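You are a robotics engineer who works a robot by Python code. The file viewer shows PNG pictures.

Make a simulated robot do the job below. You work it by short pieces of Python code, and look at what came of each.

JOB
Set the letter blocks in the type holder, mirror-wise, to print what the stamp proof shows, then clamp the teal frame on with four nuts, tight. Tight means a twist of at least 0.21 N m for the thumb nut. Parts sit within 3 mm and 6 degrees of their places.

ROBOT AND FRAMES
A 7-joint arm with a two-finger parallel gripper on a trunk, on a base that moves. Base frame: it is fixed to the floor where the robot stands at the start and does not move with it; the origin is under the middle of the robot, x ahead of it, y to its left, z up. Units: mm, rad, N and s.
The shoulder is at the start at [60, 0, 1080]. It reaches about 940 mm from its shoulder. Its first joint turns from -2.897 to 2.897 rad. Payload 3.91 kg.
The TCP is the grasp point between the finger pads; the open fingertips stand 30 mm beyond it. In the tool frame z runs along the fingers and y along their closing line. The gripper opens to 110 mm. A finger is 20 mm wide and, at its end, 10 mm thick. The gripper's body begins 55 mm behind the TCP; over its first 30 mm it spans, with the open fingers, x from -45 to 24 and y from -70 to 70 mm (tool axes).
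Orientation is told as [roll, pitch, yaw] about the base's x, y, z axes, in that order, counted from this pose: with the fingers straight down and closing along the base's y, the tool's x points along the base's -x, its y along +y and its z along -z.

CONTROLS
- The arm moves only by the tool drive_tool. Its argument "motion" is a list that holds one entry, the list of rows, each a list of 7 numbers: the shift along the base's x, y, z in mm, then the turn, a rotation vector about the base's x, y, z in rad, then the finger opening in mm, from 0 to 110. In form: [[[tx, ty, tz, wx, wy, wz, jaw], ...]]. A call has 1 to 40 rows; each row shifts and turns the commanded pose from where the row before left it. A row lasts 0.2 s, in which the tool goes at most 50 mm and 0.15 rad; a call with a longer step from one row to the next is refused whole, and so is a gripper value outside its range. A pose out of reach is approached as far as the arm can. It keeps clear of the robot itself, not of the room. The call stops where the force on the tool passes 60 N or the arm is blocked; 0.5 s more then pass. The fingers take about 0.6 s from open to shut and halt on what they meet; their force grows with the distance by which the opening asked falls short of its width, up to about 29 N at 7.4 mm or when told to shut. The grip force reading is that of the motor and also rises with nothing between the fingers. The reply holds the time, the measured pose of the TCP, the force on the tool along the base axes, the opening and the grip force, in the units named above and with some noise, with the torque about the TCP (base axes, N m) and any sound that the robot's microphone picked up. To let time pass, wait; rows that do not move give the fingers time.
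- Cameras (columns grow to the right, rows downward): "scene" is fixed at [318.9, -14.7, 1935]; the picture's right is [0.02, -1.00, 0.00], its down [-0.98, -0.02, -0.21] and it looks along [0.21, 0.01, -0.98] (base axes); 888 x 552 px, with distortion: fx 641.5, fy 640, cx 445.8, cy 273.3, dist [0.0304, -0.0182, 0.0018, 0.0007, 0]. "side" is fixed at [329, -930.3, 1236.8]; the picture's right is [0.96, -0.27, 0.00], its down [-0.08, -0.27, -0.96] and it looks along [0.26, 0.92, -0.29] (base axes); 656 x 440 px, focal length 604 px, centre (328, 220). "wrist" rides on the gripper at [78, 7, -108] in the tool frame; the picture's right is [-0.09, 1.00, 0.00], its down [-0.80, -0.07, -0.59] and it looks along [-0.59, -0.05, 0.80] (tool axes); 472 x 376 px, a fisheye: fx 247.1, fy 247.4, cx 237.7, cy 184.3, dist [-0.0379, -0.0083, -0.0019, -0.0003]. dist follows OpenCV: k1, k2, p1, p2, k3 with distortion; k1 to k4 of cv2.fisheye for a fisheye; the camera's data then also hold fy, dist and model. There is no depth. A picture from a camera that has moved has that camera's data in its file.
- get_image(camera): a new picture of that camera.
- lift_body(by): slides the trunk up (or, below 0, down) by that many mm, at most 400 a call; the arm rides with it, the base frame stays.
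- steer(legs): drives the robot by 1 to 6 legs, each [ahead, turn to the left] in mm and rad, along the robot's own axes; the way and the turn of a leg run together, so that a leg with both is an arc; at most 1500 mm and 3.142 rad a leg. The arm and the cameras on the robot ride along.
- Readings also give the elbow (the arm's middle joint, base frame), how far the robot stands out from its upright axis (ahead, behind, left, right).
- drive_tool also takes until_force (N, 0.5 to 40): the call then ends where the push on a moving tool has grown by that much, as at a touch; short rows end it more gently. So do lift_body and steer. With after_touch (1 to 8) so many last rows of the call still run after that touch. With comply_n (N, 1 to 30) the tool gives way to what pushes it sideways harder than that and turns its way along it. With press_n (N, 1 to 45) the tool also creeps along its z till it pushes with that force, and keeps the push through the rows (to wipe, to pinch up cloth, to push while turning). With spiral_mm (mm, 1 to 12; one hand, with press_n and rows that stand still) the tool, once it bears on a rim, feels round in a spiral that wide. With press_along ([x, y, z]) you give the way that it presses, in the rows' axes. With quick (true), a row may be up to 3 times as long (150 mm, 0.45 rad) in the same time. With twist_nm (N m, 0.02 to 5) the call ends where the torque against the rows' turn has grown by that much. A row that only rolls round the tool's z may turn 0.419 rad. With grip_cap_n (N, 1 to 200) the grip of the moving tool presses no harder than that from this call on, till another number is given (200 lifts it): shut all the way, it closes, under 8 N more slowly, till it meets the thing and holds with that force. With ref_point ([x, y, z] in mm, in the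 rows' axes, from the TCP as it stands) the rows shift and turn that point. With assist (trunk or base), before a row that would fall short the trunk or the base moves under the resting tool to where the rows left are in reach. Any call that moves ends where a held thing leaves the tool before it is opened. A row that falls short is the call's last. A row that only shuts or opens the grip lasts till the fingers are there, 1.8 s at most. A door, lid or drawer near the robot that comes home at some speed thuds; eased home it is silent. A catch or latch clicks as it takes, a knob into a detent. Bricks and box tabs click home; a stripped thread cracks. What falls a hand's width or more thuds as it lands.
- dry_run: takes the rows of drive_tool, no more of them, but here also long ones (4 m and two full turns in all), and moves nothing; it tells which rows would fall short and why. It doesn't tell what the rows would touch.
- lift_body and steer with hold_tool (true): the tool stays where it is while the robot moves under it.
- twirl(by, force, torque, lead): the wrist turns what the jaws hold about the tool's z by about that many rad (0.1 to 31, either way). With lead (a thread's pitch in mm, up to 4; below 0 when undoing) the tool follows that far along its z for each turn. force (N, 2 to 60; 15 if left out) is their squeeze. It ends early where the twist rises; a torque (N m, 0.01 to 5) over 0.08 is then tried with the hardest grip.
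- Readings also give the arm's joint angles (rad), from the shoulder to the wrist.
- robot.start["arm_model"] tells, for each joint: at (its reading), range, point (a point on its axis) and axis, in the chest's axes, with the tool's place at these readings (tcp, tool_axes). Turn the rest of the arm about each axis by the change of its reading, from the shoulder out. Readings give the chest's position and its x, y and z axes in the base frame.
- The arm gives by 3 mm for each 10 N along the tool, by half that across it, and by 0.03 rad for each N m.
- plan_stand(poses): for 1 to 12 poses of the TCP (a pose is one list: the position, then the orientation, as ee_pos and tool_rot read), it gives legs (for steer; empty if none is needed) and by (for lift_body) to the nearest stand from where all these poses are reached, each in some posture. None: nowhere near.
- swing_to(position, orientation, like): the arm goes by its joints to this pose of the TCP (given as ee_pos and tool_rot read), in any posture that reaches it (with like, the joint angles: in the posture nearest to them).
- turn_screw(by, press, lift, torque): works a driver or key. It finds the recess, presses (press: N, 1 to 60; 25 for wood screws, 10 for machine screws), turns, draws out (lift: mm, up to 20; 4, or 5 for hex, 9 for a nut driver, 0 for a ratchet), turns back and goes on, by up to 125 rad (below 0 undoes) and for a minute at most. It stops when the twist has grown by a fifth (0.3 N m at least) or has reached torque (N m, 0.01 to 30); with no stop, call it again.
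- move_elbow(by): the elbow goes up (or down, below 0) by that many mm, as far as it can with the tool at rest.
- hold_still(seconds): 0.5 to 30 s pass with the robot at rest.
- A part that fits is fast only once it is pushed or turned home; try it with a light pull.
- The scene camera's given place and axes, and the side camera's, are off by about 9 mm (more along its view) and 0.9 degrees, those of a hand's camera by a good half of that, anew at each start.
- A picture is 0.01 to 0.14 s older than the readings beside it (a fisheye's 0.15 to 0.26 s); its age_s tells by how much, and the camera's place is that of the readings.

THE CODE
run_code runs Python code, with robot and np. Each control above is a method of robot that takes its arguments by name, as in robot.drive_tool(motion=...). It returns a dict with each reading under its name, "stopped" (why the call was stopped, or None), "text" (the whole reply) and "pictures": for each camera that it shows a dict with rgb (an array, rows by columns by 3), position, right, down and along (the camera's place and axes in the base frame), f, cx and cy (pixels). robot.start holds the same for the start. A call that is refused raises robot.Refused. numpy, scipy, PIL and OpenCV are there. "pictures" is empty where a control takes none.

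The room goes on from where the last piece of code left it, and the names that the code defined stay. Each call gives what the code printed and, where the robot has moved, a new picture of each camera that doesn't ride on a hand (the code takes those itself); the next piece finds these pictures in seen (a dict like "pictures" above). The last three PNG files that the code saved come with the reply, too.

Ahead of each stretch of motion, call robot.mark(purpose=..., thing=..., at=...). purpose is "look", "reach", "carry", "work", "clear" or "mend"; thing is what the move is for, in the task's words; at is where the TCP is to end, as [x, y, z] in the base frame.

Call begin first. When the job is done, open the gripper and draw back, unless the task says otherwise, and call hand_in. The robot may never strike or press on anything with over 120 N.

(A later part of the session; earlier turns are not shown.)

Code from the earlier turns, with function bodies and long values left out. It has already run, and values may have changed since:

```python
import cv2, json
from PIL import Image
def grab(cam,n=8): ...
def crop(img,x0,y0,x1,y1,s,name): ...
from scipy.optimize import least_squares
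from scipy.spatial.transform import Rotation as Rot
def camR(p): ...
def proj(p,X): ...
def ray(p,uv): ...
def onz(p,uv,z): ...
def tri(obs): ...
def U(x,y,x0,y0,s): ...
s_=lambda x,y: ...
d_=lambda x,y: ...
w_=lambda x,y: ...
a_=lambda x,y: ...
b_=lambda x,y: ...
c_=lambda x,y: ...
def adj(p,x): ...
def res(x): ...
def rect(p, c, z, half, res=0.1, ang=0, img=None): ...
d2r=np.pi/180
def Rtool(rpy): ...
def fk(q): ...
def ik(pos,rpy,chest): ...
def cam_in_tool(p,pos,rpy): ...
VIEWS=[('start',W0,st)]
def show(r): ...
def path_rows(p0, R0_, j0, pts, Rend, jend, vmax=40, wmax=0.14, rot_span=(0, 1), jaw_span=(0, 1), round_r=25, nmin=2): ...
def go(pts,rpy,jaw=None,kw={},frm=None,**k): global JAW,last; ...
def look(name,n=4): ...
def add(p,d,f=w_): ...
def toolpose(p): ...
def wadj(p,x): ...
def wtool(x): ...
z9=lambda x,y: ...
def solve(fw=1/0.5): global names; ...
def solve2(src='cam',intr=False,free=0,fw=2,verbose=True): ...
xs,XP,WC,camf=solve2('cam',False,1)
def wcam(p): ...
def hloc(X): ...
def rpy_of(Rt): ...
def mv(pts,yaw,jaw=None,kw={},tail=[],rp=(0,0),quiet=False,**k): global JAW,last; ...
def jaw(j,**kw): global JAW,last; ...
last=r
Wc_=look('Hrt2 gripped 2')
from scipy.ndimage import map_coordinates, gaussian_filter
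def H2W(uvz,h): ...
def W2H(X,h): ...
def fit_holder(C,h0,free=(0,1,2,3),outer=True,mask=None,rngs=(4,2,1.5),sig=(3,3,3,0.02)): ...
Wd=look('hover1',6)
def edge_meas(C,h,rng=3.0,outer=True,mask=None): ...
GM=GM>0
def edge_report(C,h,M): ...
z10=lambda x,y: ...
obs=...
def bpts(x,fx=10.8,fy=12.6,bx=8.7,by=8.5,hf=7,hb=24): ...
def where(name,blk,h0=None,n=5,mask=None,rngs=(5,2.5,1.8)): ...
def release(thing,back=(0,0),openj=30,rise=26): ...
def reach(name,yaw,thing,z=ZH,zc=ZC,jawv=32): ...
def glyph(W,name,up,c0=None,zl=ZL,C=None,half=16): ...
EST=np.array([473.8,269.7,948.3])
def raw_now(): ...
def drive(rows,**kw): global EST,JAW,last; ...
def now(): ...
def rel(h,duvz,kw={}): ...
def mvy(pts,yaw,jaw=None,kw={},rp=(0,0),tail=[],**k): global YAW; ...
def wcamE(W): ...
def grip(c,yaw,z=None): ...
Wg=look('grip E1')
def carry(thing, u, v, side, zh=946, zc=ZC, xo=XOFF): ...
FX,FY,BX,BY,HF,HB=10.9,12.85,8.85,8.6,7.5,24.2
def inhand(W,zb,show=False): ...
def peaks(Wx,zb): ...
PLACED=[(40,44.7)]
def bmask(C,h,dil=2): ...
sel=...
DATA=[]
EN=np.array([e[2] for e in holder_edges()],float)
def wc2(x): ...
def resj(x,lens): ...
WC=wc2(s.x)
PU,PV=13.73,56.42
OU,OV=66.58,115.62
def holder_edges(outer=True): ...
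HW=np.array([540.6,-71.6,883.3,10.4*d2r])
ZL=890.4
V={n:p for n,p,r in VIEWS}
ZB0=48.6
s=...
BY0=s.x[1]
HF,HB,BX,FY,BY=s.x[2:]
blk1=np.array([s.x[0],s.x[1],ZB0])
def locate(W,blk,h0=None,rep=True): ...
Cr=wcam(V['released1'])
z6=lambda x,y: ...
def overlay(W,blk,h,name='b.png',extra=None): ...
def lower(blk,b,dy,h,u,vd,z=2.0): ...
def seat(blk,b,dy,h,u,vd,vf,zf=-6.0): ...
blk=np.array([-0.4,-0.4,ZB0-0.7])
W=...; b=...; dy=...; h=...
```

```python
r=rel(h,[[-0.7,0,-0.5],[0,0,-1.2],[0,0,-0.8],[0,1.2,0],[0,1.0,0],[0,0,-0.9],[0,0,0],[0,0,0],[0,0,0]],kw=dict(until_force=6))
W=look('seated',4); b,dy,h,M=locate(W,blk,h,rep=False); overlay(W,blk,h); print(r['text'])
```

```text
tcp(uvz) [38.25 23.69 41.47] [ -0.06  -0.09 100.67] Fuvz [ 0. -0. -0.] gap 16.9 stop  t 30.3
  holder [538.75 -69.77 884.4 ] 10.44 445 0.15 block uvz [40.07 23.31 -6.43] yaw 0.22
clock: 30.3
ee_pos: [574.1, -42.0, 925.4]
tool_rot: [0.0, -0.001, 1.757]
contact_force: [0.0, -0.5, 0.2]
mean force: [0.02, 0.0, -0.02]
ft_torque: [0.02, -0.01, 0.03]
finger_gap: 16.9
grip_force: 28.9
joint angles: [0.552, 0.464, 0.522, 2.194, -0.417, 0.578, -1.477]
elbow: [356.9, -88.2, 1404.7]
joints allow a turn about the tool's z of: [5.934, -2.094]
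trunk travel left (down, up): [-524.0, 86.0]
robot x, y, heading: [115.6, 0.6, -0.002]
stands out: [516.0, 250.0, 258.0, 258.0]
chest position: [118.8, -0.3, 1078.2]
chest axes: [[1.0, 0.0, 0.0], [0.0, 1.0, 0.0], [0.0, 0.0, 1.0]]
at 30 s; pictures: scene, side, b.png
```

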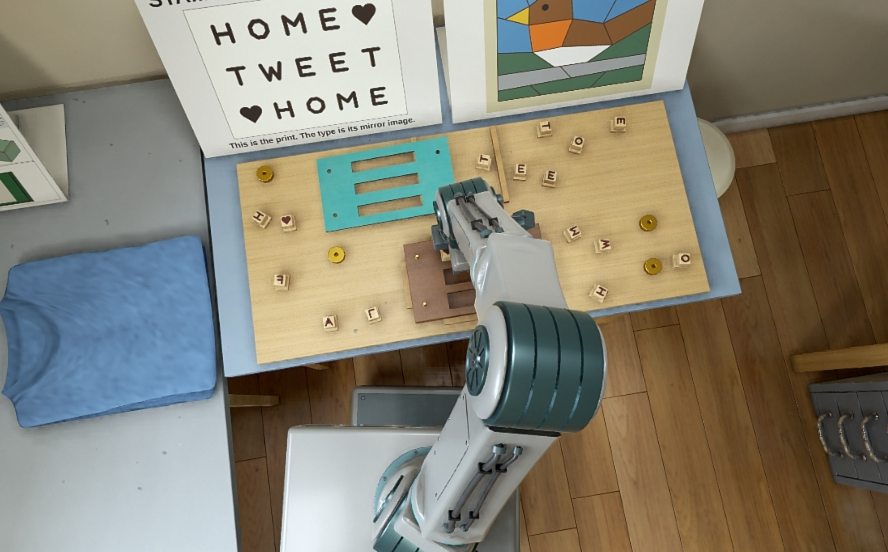

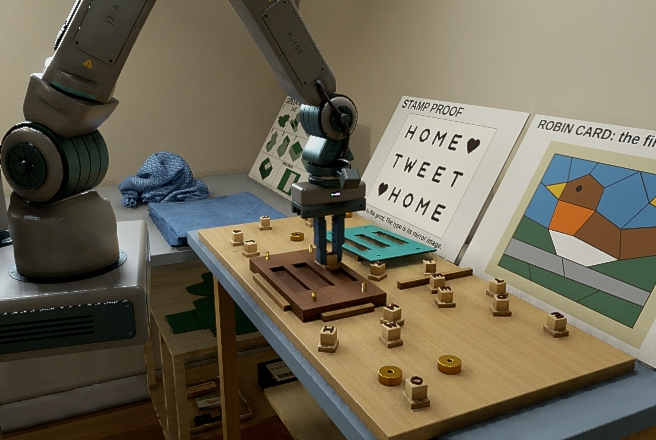

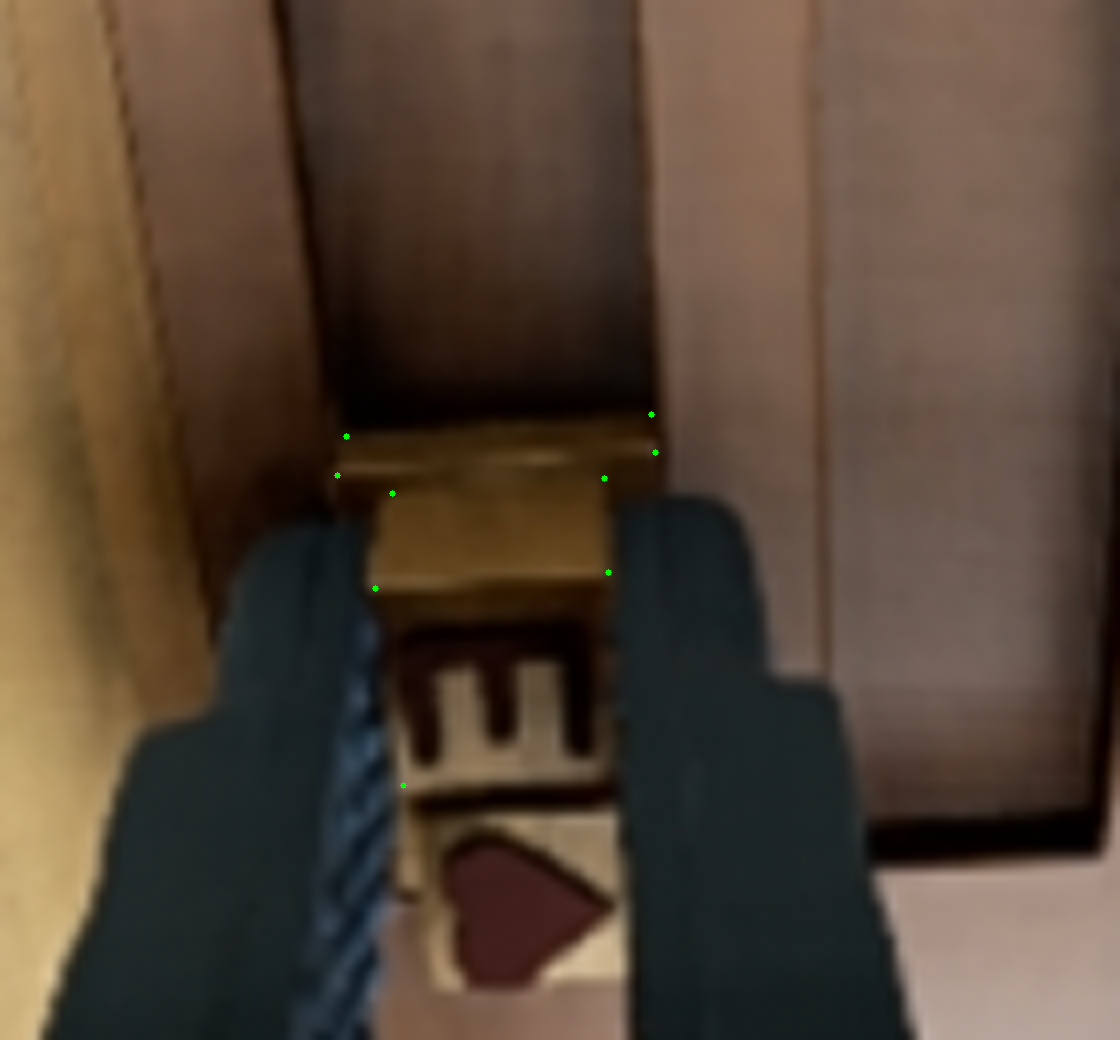

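```python
r=rel(h,[[0,0.5,-0.8],[0,0.4,-0.7],[0,0,-0.6],[0,0,0],[0,0,0],[0,0,0]],kw=dict(until_force=6))
W=look('seated',4); b,dy,h,M=locate(W,blk,h,rep=False); overlay(W,blk,h); print(r['ft_torque'])
```

```text
tcp(uvz) [38.32 24.7  39.34] [ -0.05  -0.13 100.66] Fuvz [-0.2 -0.2 -0.2] gap 16.9 stop  t 31.7
  holder [538.04 -69.63 884.43] 10.47 443 0.14 block uvz [40.1  24.28 -8.75] yaw 0.19
[0.02, 0.01, 0.04]
at 32 s; pictures: scene, side, b.png
```

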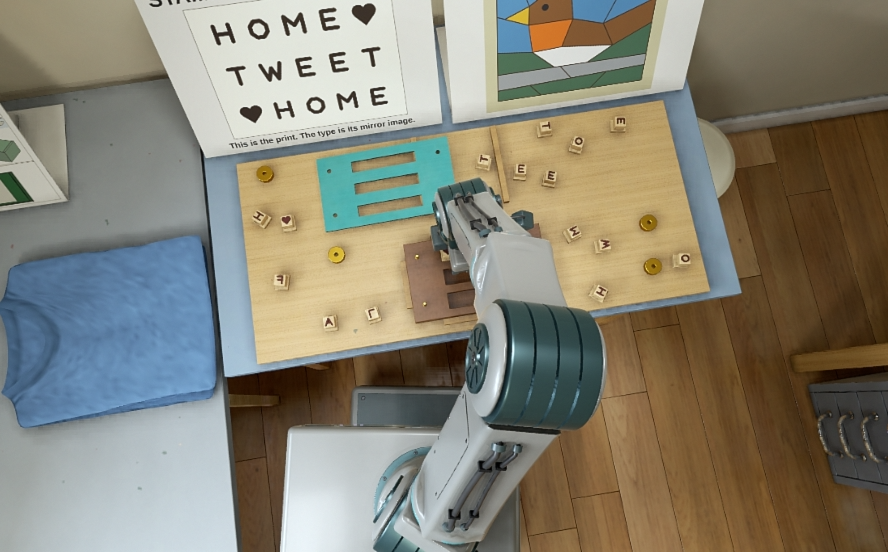

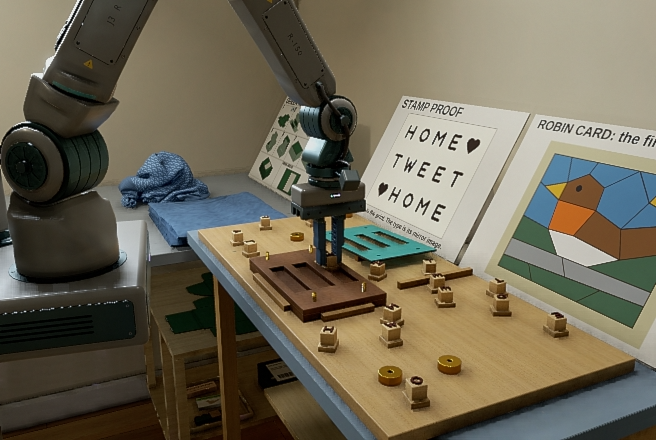

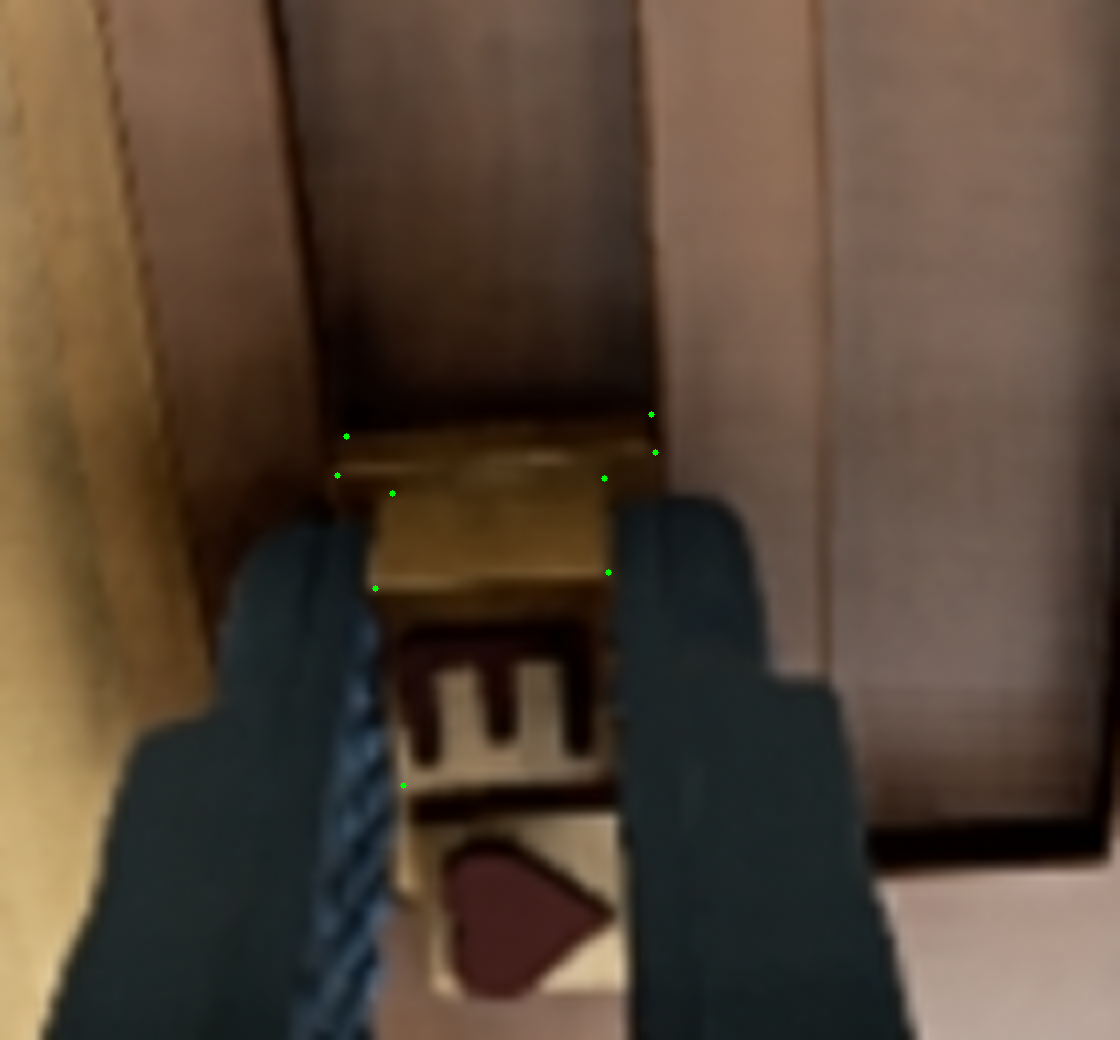

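```python
r=rel(h,[[0,0,-0.7]]*6,kw=dict(until_force=2.5))
W=look('seated',4); b,dy,h,M=locate(W,blk,h,rep=False); overlay(W,blk,h); print(r['ft_torque'],r['stopped'])
```

```text
tcp(uvz) [38.34 26.17 38.63] [ -0.06  -0.08 100.66] Fuvz [ 0.1 -0.6  0.2] gap 16.9 stop stopped in row 6: the force on the tool  t 33.6
  holder [538.71 -69.45 884.95] 10.43 441 0.14 block uvz [ 40.1   24.67 -10.69] yaw 0.23
[-0.02, 0.03, -0.02] stopped in row 6: the force on the tool changed by as much as was asked; the commanded pose now lies on the row's line, as far along as the tool got
at 34 s; pictures: scene, side, b.png
```

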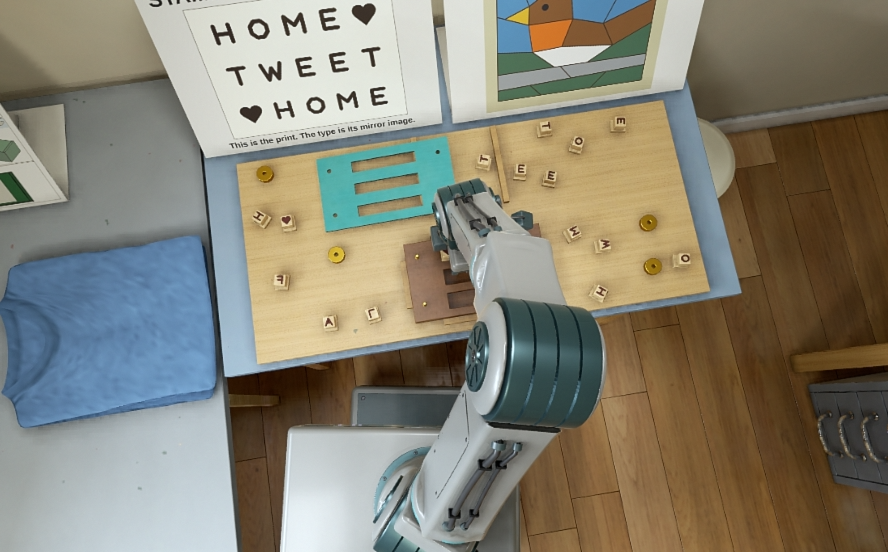

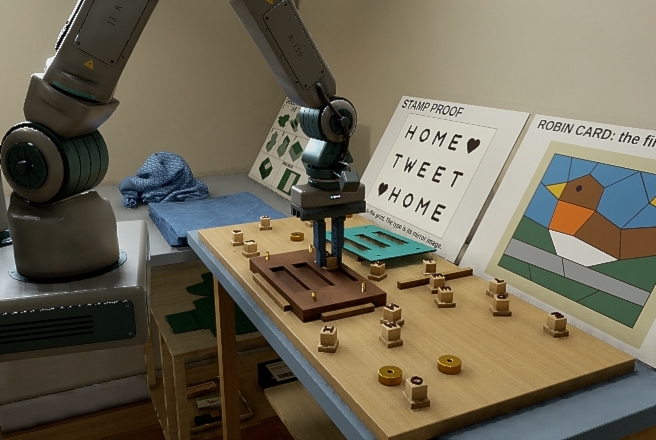

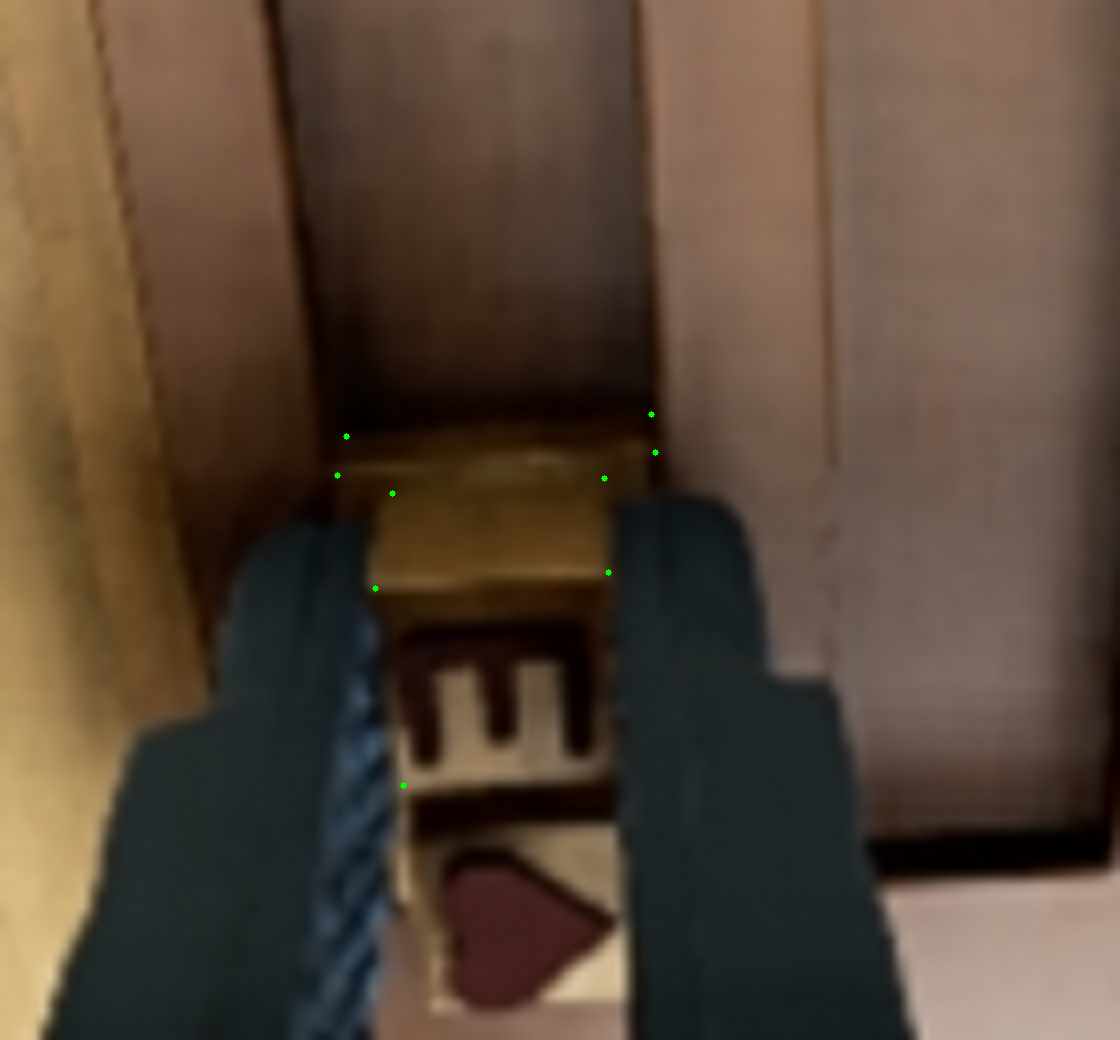

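```python
def footw(W,dx,zb):
    # left and right edge of the foot's front face, in tool y at the assumed depth
    g=W['f32'][...,0]+W['f32'][...,1]-1.2*W['f32'][...,2]; ys=np.arange(-17,17,0.05); pr=0
    for zz in(-2.5,-3.5,-4.5,-5.5):
        uv=proj(WC,np.stack([np.full(len(ys),FX+dx),ys,np.full(len(ys),zb+zz)],1)); pr=pr+map_coordinates(g,[uv[:,1],uv[:,0]],order=3)
    d=np.r_[np.zeros(8),pr[16:]-pr[:-16],np.zeros(8)]; o=[]
    for sg,c in((1,-13),(-1,13)):
        e=sg*d*(abs(ys-c)<2.5); k=np.argmax(e); w=np.clip(e-0.5*e[k],0,None)*(abs(ys-ys[k])<1); o.append(w@ys/w.sum())
    return o[1]-o[0],(o[0]+o[1])/2
V={n:p for n,p,r in VIEWS}
print('heart',footw(V['hover1'],0.1,48.9),footw(V['hover1b'],0.1,48.9),footw(V['hover1c'],0.1,48.9)); print('E',footw(V['hover E1 place'],0.9,45.2),footw(V['rim'],0.9,45.2))
print(peaks(V['hover1'],48.9)); print(peaks(V['hover E1 place'],45.2))
PLACED.append((40,23.2)); ZG=913
release('letter block E')
def placed_view(W,name='a.png',u0=40,v0=0,z=0.0):
    C=wcam(W); h,k,e,M=fit_holder(C,HW,rngs=(5,2.5,1.8),sig=(6,6,4,0.03),mask=bmask(C,HW))
    c=H2W([u0,v0],h)[0]; im=rect(C,c,h[2]+z,(22,62),0.09,h[3]).copy()
    for v in range(-60,61,10):
        x=int(round((62-(v-v0))/0.09-0.5)); cv2.line(im,(x,0),(x,14),(0,255,0),1); cv2.putText(im,str(v),(x-12,30),0,0.5,(0,255,0),1)
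    if name: Image.fromarray(im).save(name)
    return im,h
Wr=look('released2'); placed_view(Wr)
reach('M1',127*d2r,'letter block M',z=948)
Wh=look('hover M1')
def glyph(W,name,up,zl=None,half=16):
    zl=ZL+1 if zl is None else zl; C=wcamE(W); c=np.array(XP[name],float)[:2]; res=0.1
    for it in range(2):
        im=rect(C,c,zl,half,res,up,img=W['f32']); R_,G_,B_=im[...,0],im[...,1],im[...,2]; N=im.shape[0]
        m=((G_<0.72*R_)&((G_-B_)<0.75*(R_-G_))&(R_>B_*1.1)&(G_<0.55*np.percentile(G_,90))).astype(np.uint8)
        n,lab,stt,cen=cv2.connectedComponentsWithStats(m)
        i=1+int(np.argmax([stt[i,4]*np.exp(-np.sum((cen[i]-N/2)**2)/(2*70**2)) for i in range(1,n)])); ys,xs_=np.nonzero(lab==i)
        cy=(np.percentile(ys,0.5)+np.percentile(ys,99.5))/2; cx=(np.percentile(xs_,0.5)+np.percentile(xs_,99.5))/2
        du=(N/2-0.5-cy)*res; dv=(N/2-0.5-cx)*res; c=c+[du*np.cos(up)-dv*np.sin(up),du*np.sin(up)+dv*np.cos(up)]
    vis=rect(C,c,zl,22,0.06,up).copy(); n=vis.shape[0]//2
    for k in(-143,0,143): cv2.line(vis,(n+k,0),(n+k,2*n),(0,200,0),1); cv2.line(vis,(0,n+k),(2*n,n+k),(0,200,0),1)
    print('  glyph',name,c.round(1),'shift',(c-XP[name][:2]).round(1),'size',np.ptp(ys)/10,np.ptp(xs_)/10)
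    return c,vis
c,vis=glyph(Wh,'M1',37*d2r); Image.fromarray(vis).save('b.png')
```

```text
heart (np.float64(26.50257398919235), np.float64(-0.5090421551201088)) (np.float64(26.526683088228836), np.float64(-0.4964100008081411)) (np.float64(26.085308274174878), np.float64(-0.784108849408029))
E (np.float64(25.73070071631087), np.float64(-0.9961072556816459)) (np.float64(25.49056647648324), np.float64(-0.6850390872968042))
[[(-5.0, 0.39), (-3.6, -0.46)], [(-1.8, 0.42), (-0.15, -0.49)], [(6.95, 0.17), (-0.15, -0.65)], [(6.2, 0.19), (-1.9, -0.0)]]
[[(0.9, 0.48), (-2.8, -0.43)], [(4.3, 0.52), (0.7, -0.48)], [(-4.1, 0.19), (0.5, -0.73)], [(3.5, 0.29), (0.8, -0.47)]]
  tcp(uvz) [38.39 26.23 64.37] [ -0.16  -0.05 100.71] Fuvz [0.3 0.  0.6] gap 29.8 stop  t 35.0
at [650.74 -68.29 947.12] [ -0.03  -0.21 126.88] err [ 0.43 -0.23 -0.88] F [0.1, 0.4, 0.1] gap 32.0 stop None t 36.5 q [0.634, 0.6, 0.628, 1.911, -0.483, 0.787, -1.95]
  glyph M1 [649.9 -68.3] shift [-0.4 -0.3] size 12.4 13.8
at 37 s; pictures: scene, side, a.png, b.png
```

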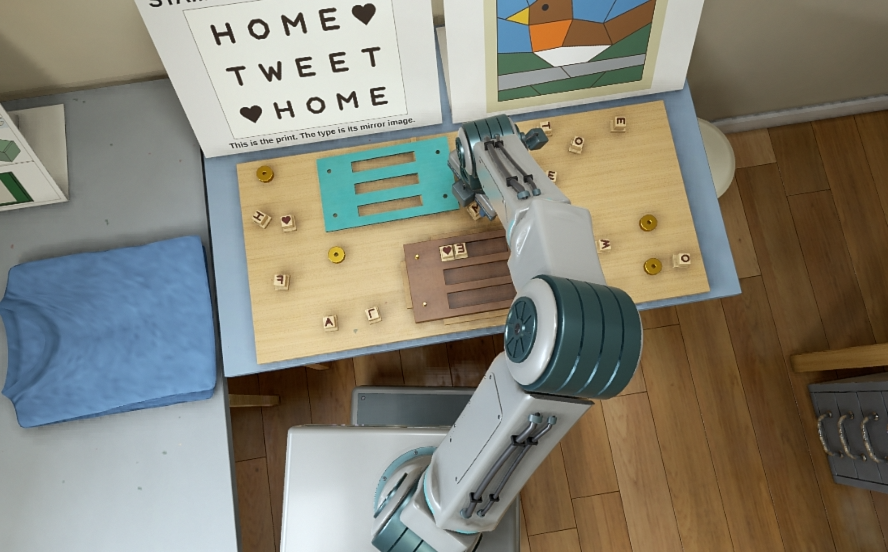

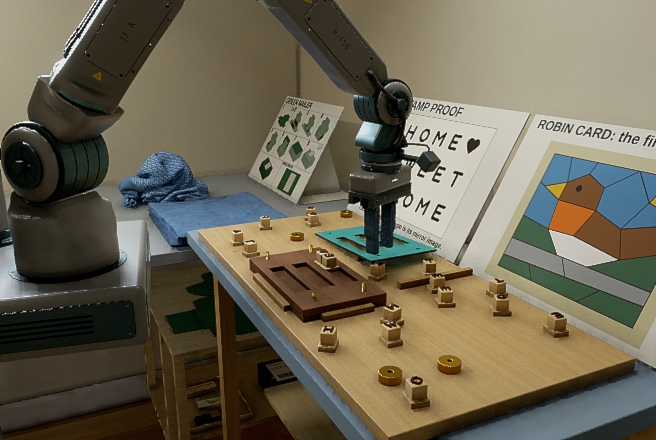

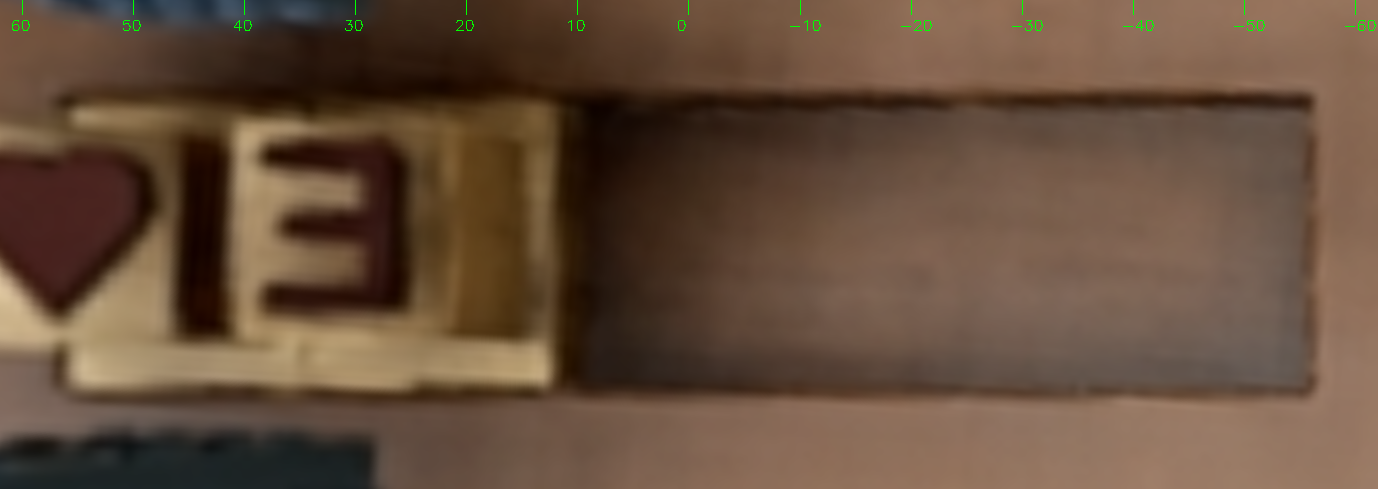

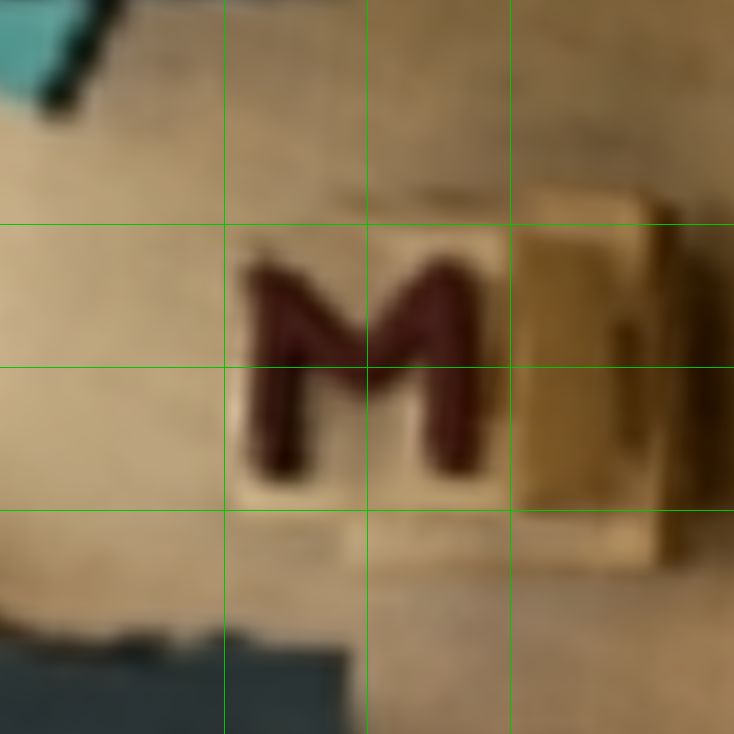

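```python
Sn=grab('scene',6); Dn=grab('side',6)
crop(Dn['rgb'],300,235,400,295,14,'a.png')
crop(Wh['rgb'],200,60,420,220,6,'b.png')
crop(Wr['rgb'],160,70,320,200,9,'c.png')
```

```text
at 37 s; pictures: a.png, b.png, c.png
```

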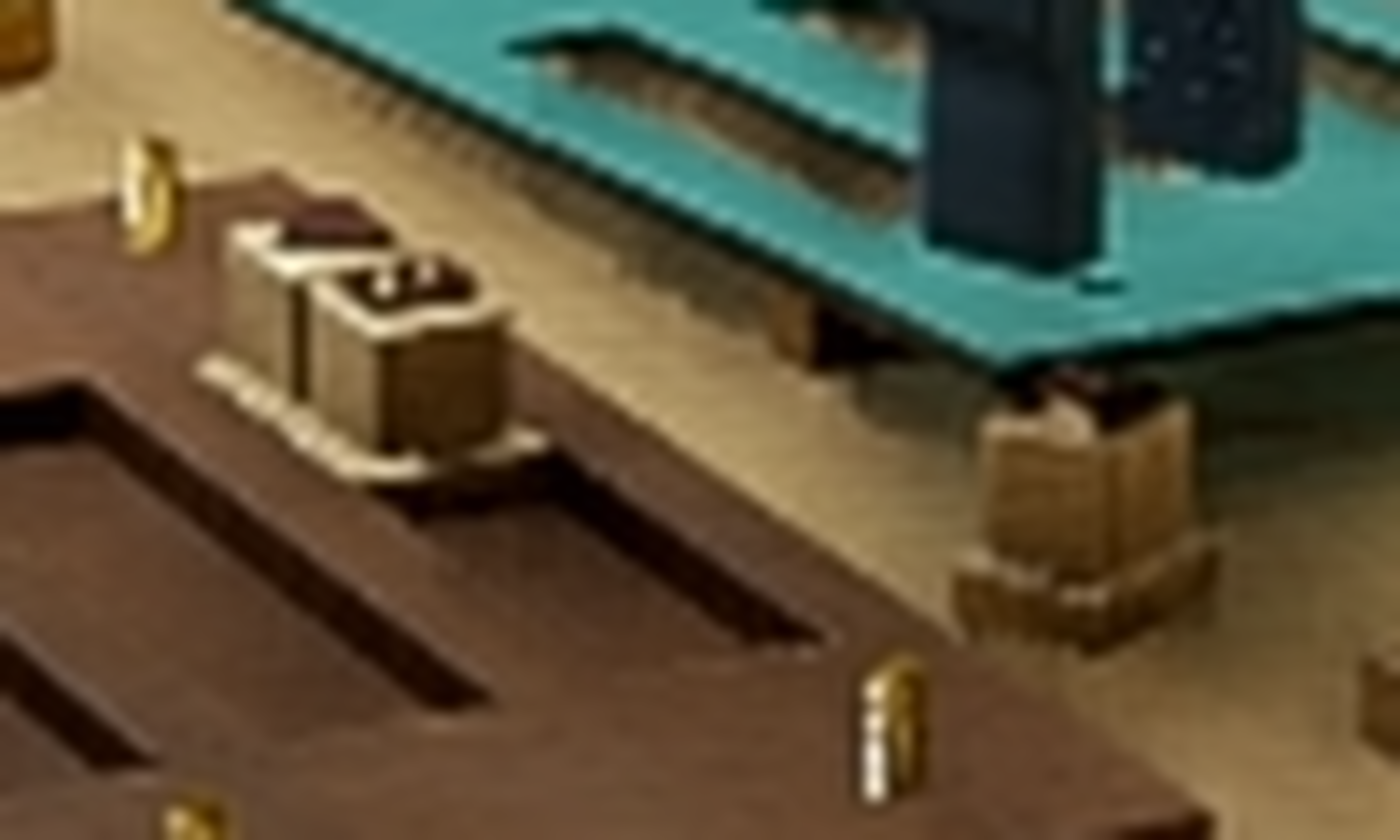

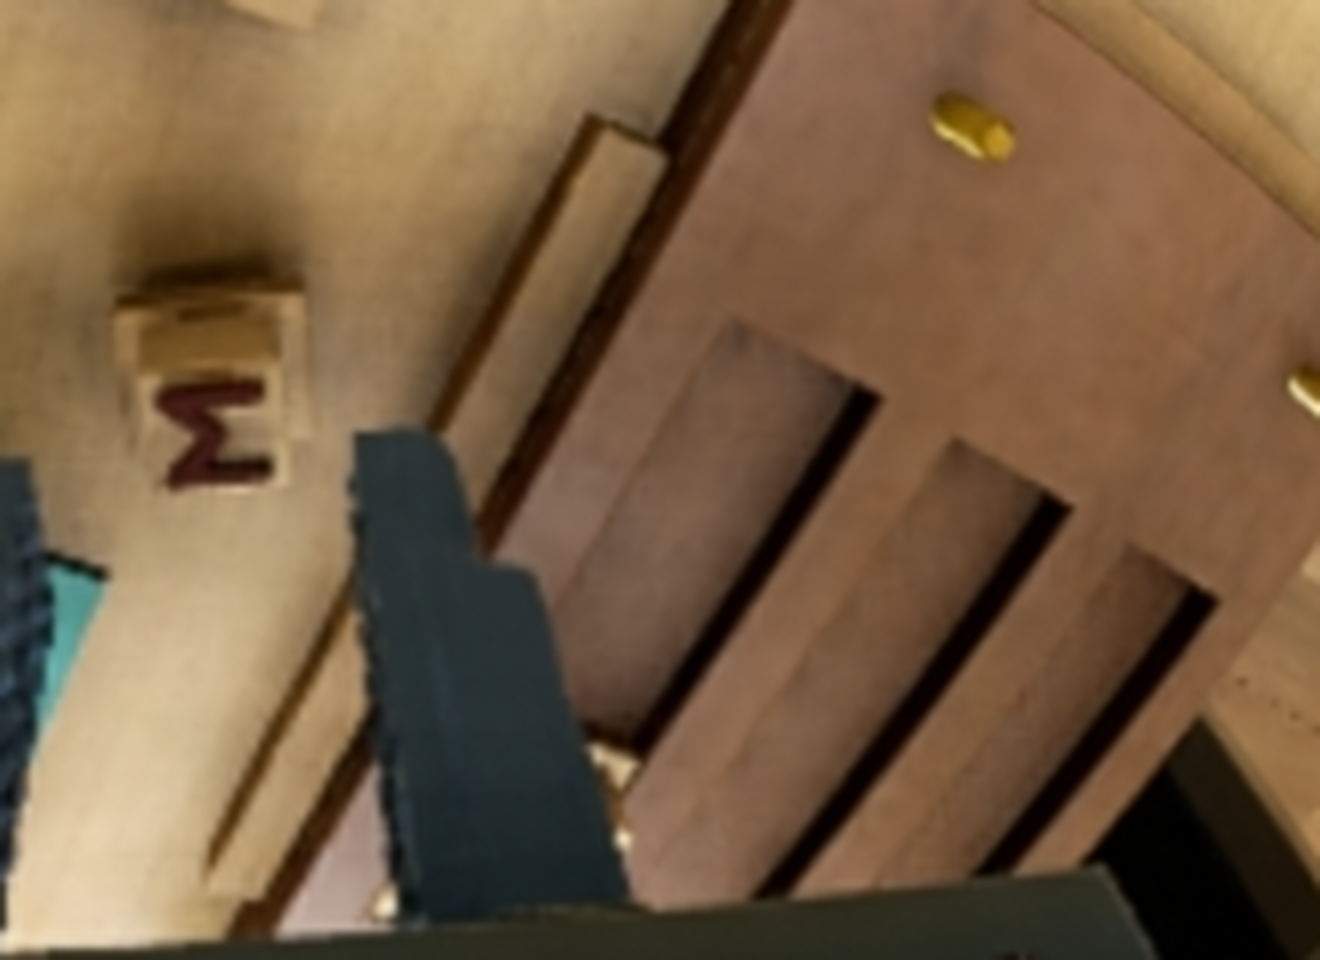

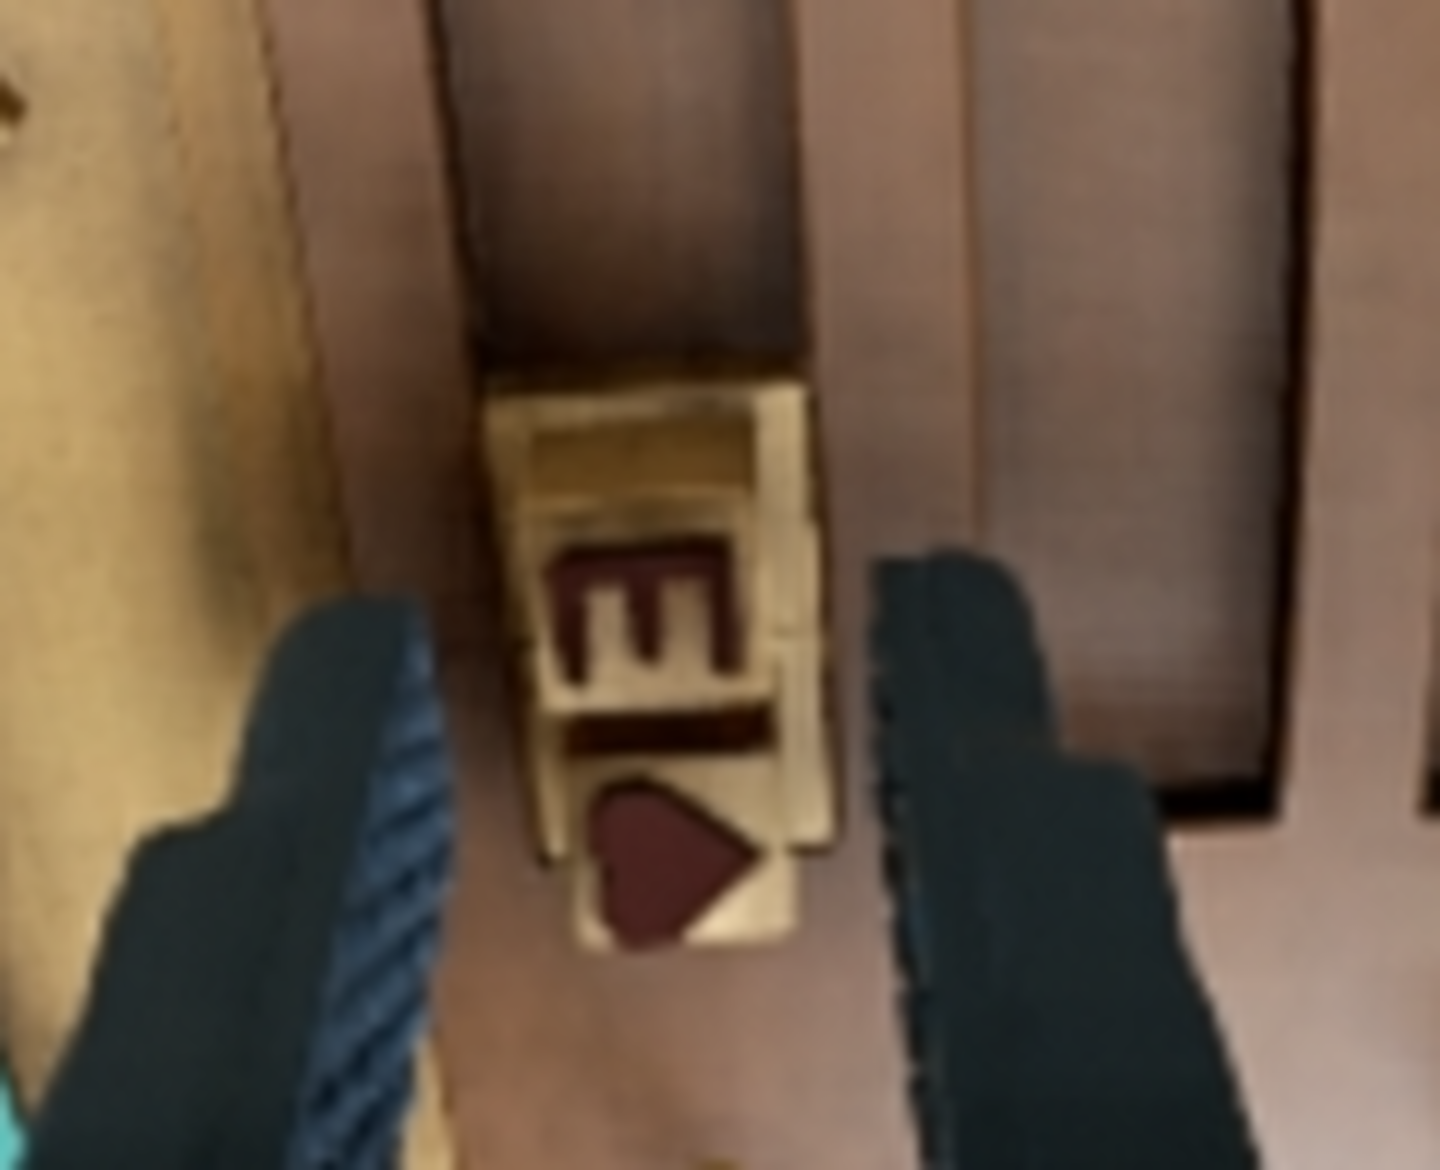

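```python
ZBOARD=865.5; ZG=912; FX=11.0; ZFLOOR=-7.6
s=least_squares(lambda x:np.r_[(proj(WC,bpts(np.array([x[0],x[1],45.5]),fx=FX,hf=x[2],hb=x[3],bx=x[4],fy=x[5],by=x[6]))-obs).ravel()/0.3],[0,0,7,24,8.7,12.6,8.5]); print(s.x.round(2))
HF,HB,BX,FY,BY=s.x[2:]; BY0=-0.5
print(peaks(V['hover1'],45.5)); print(peaks(V['hover E1 place'],44.8))
def blkfit(W,zb,x0=1.5):
    dxs,T=inhand(W,zb); A=np.abs(T); A=A/np.maximum(A.max(1,keepdims=True),0.25)
    sc_=(0.7*A[0]+A[1]+1.3*A[2]+0.7*A[3])*np.exp(-(dxs-x0)**2/(2*4**2)); k=np.argmax(gaussian_filter(sc_,3))
    w,yc=footw(W,dxs[k],zb); print('  in hand x',round(dxs[k],2),'foot width',round(w,2),'y',round(yc,2),'z',round(zb,1))
    return np.array([dxs[k],BY0,zb])
blkfit(V['hover1'],45.5); blkfit(V['hover E1 place'],44.8)
XOFF=1.5
grip(c,128*d2r); zb=EST[2]-ZBOARD
assert 16<last['finger_gap']<18.5
carry('letter block M',40,-1,1,xo=1.5)
W=look('hover M1 place',5); blk=blkfit(W,zb)
b,dy,h,M=locate(W,blk); overlay(W,blk,h)
```

```text
[ 1.43 -0.1   7.56 23.61  8.76 12.66  8.49]
[[(-3.95, 0.48), (-2.25, -0.47)], [(-0.55, 0.4), (1.05, -0.5)], [(4.1, 0.03), (1.15, -0.65)], [(3.6, 0.18), (-0.0, -0.0)]]
[[(1.0, 0.49), (-2.7, -0.43)], [(4.2, 0.53), (0.6, -0.48)], [(-4.35, 0.2), (0.25, -0.73)], [(3.05, 0.3), (0.3, -0.47)]]
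  in hand x 1.15 foot width 26.0 y -0.28 z 45.5
  in hand x 0.5 foot width 25.94 y -1.1 z 44.8
at [648.97 -67.31 911.89] [ -0.05  -0.18 127.9 ] err [ 0.02 -0.17 -0.11] F [-0.3, 0.1, -0.5] gap 16.8 stop None t 38.2 q [0.6, 0.66, 0.585, 1.932, -0.541, 0.71, -1.923]
at [578.49 -64.45 945.82] [  0.02  -0.09 100.44] err [ 0.11 -0.29 -0.18] F [-0.6, 0.5, 0.9] gap 16.8 stop None t 39.9 q [0.623, 0.435, 0.543, 2.155, -0.37, 0.642, -1.574]
  in hand x -1.45 foot width 25.61 y -0.79 z 46.4
  holder [537.93 -71.14 882.05] 10.41 431 0.13 block uvz [41.    0.46 16.52] yaw 0.14
{0: (21, -0.1), 1: (21, -0.04), 3: (12, -0.1), 4: (28, -0.06), 5: (55, -0.05), 6: (6, 0.13), 7: (12, 0.08), 8: (54, -0.13), 9: (55, -0.04), 10: (12, 0.34), 11: (12, 0.16), 12: (48, -0.01), 13: (95, -0.03)}
at 40 s; pictures: scene, side, b.png
```

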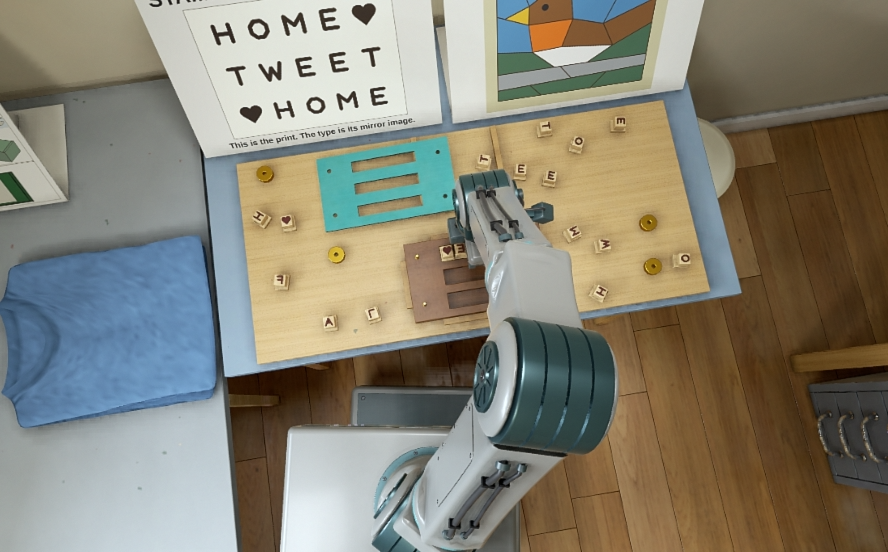

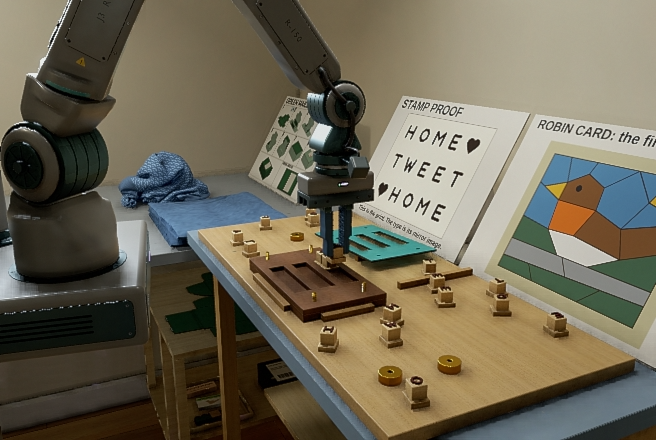

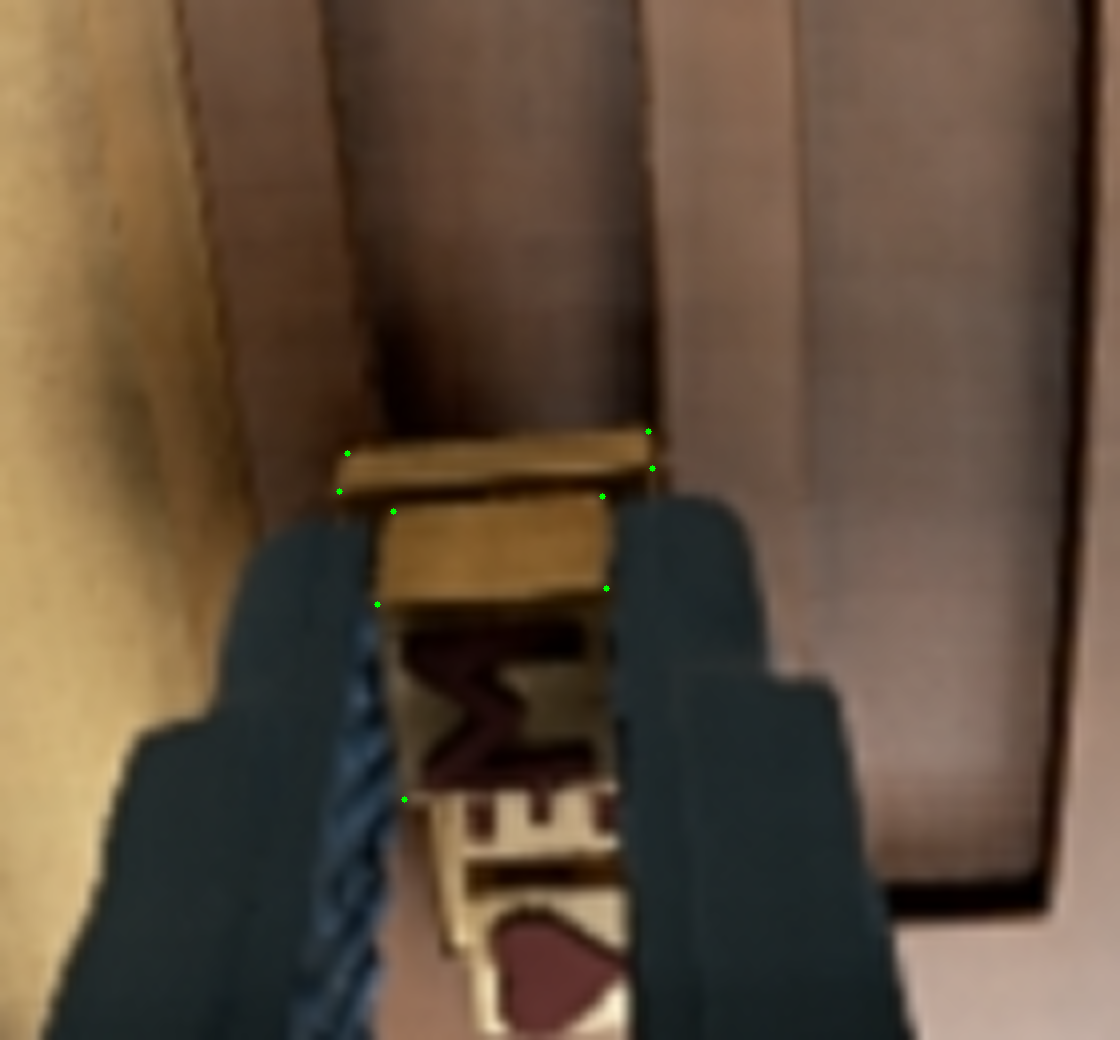

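```python
def seat(blk,b,dy,h,u,vd,vf,zf=ZFLOOR+0.4):
    d=np.array([u,vd,zf])-b; dz=d[2]+0.3
    d[0]=0 if abs(d[0])<0.15 else d[0]+0.15*np.sign(d[0])
    rows=[[d[0],d[1],-0.3,-dy if abs(dy)>0.006 else 0]]+[[0,0,dz*f] for f in(.15,.3,.27,.18,.1)]
    if abs(vf-vd)>0.05: rows+=[[0,(vf-vd)*.6,0],[0,(vf-vd)*.4,0]]
    rows+=[[0,0,-1.2],[0,0,0],[0,0,0],[0,0,0]]
    r=rel(h,rows,kw=dict(until_force=8))
    W=look('seated',4); b,dy,h,M=locate(W,blk,h,rep=False); return b,dy,h,W,r
def place(blk,b,dy,h,u,vd,vf):
    b,dy,h,W=lower(blk,b,dy,h,u,vd); i1=overlay(W,blk,h,None)
    if abs(b[0]-u)<1.5 and abs(b[1]-vd)<1.5:
        b,dy,h,W,r=seat(blk,b,dy,h,u,vd,vf); i2=overlay(W,blk,h,None)
        Image.fromarray(cv2.resize(np.hstack([i1,i2]),None,fx=0.65,fy=0.65,interpolation=cv2.INTER_AREA)).save('b.png')
    else: Image.fromarray(i1).save('b.png'); print('not seated')
    return b,dy,h,W
blk[0]+=0.3
b,dy,h,M=locate(W,blk,rep=False)
b,dy,h,W=place(blk,b,dy,h,39.9,-0.6,1.0)
```

```text
holder [537.93 -71.14 882.05] 10.41 431 0.13 block uvz [41.    0.16 16.52] yaw 0.14
  tcp(uvz) [37.45 -0.6  48.21] [ -0.07  -0.06 100.48] Fuvz [-0.1  0.3 -0.7] gap 16.8 stop  t 41.0
  holder [538.55 -69.63 885.06] 10.46 411 0.12 block uvz [38.52 -0.84  1.36] yaw 0.07
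  tcp(uvz) [38.85  0.97 38.42] [ -0.01  -0.1  100.47] Fuvz [-0.2  0.4  0. ] gap 16.8 stop  t 43.6
  holder [538.34 -70.3  883.  ] 10.44 401 0.14 block uvz [40.22  0.02 -7.79] yaw 0.05
at 44 s; pictures: scene, side, b.png
```

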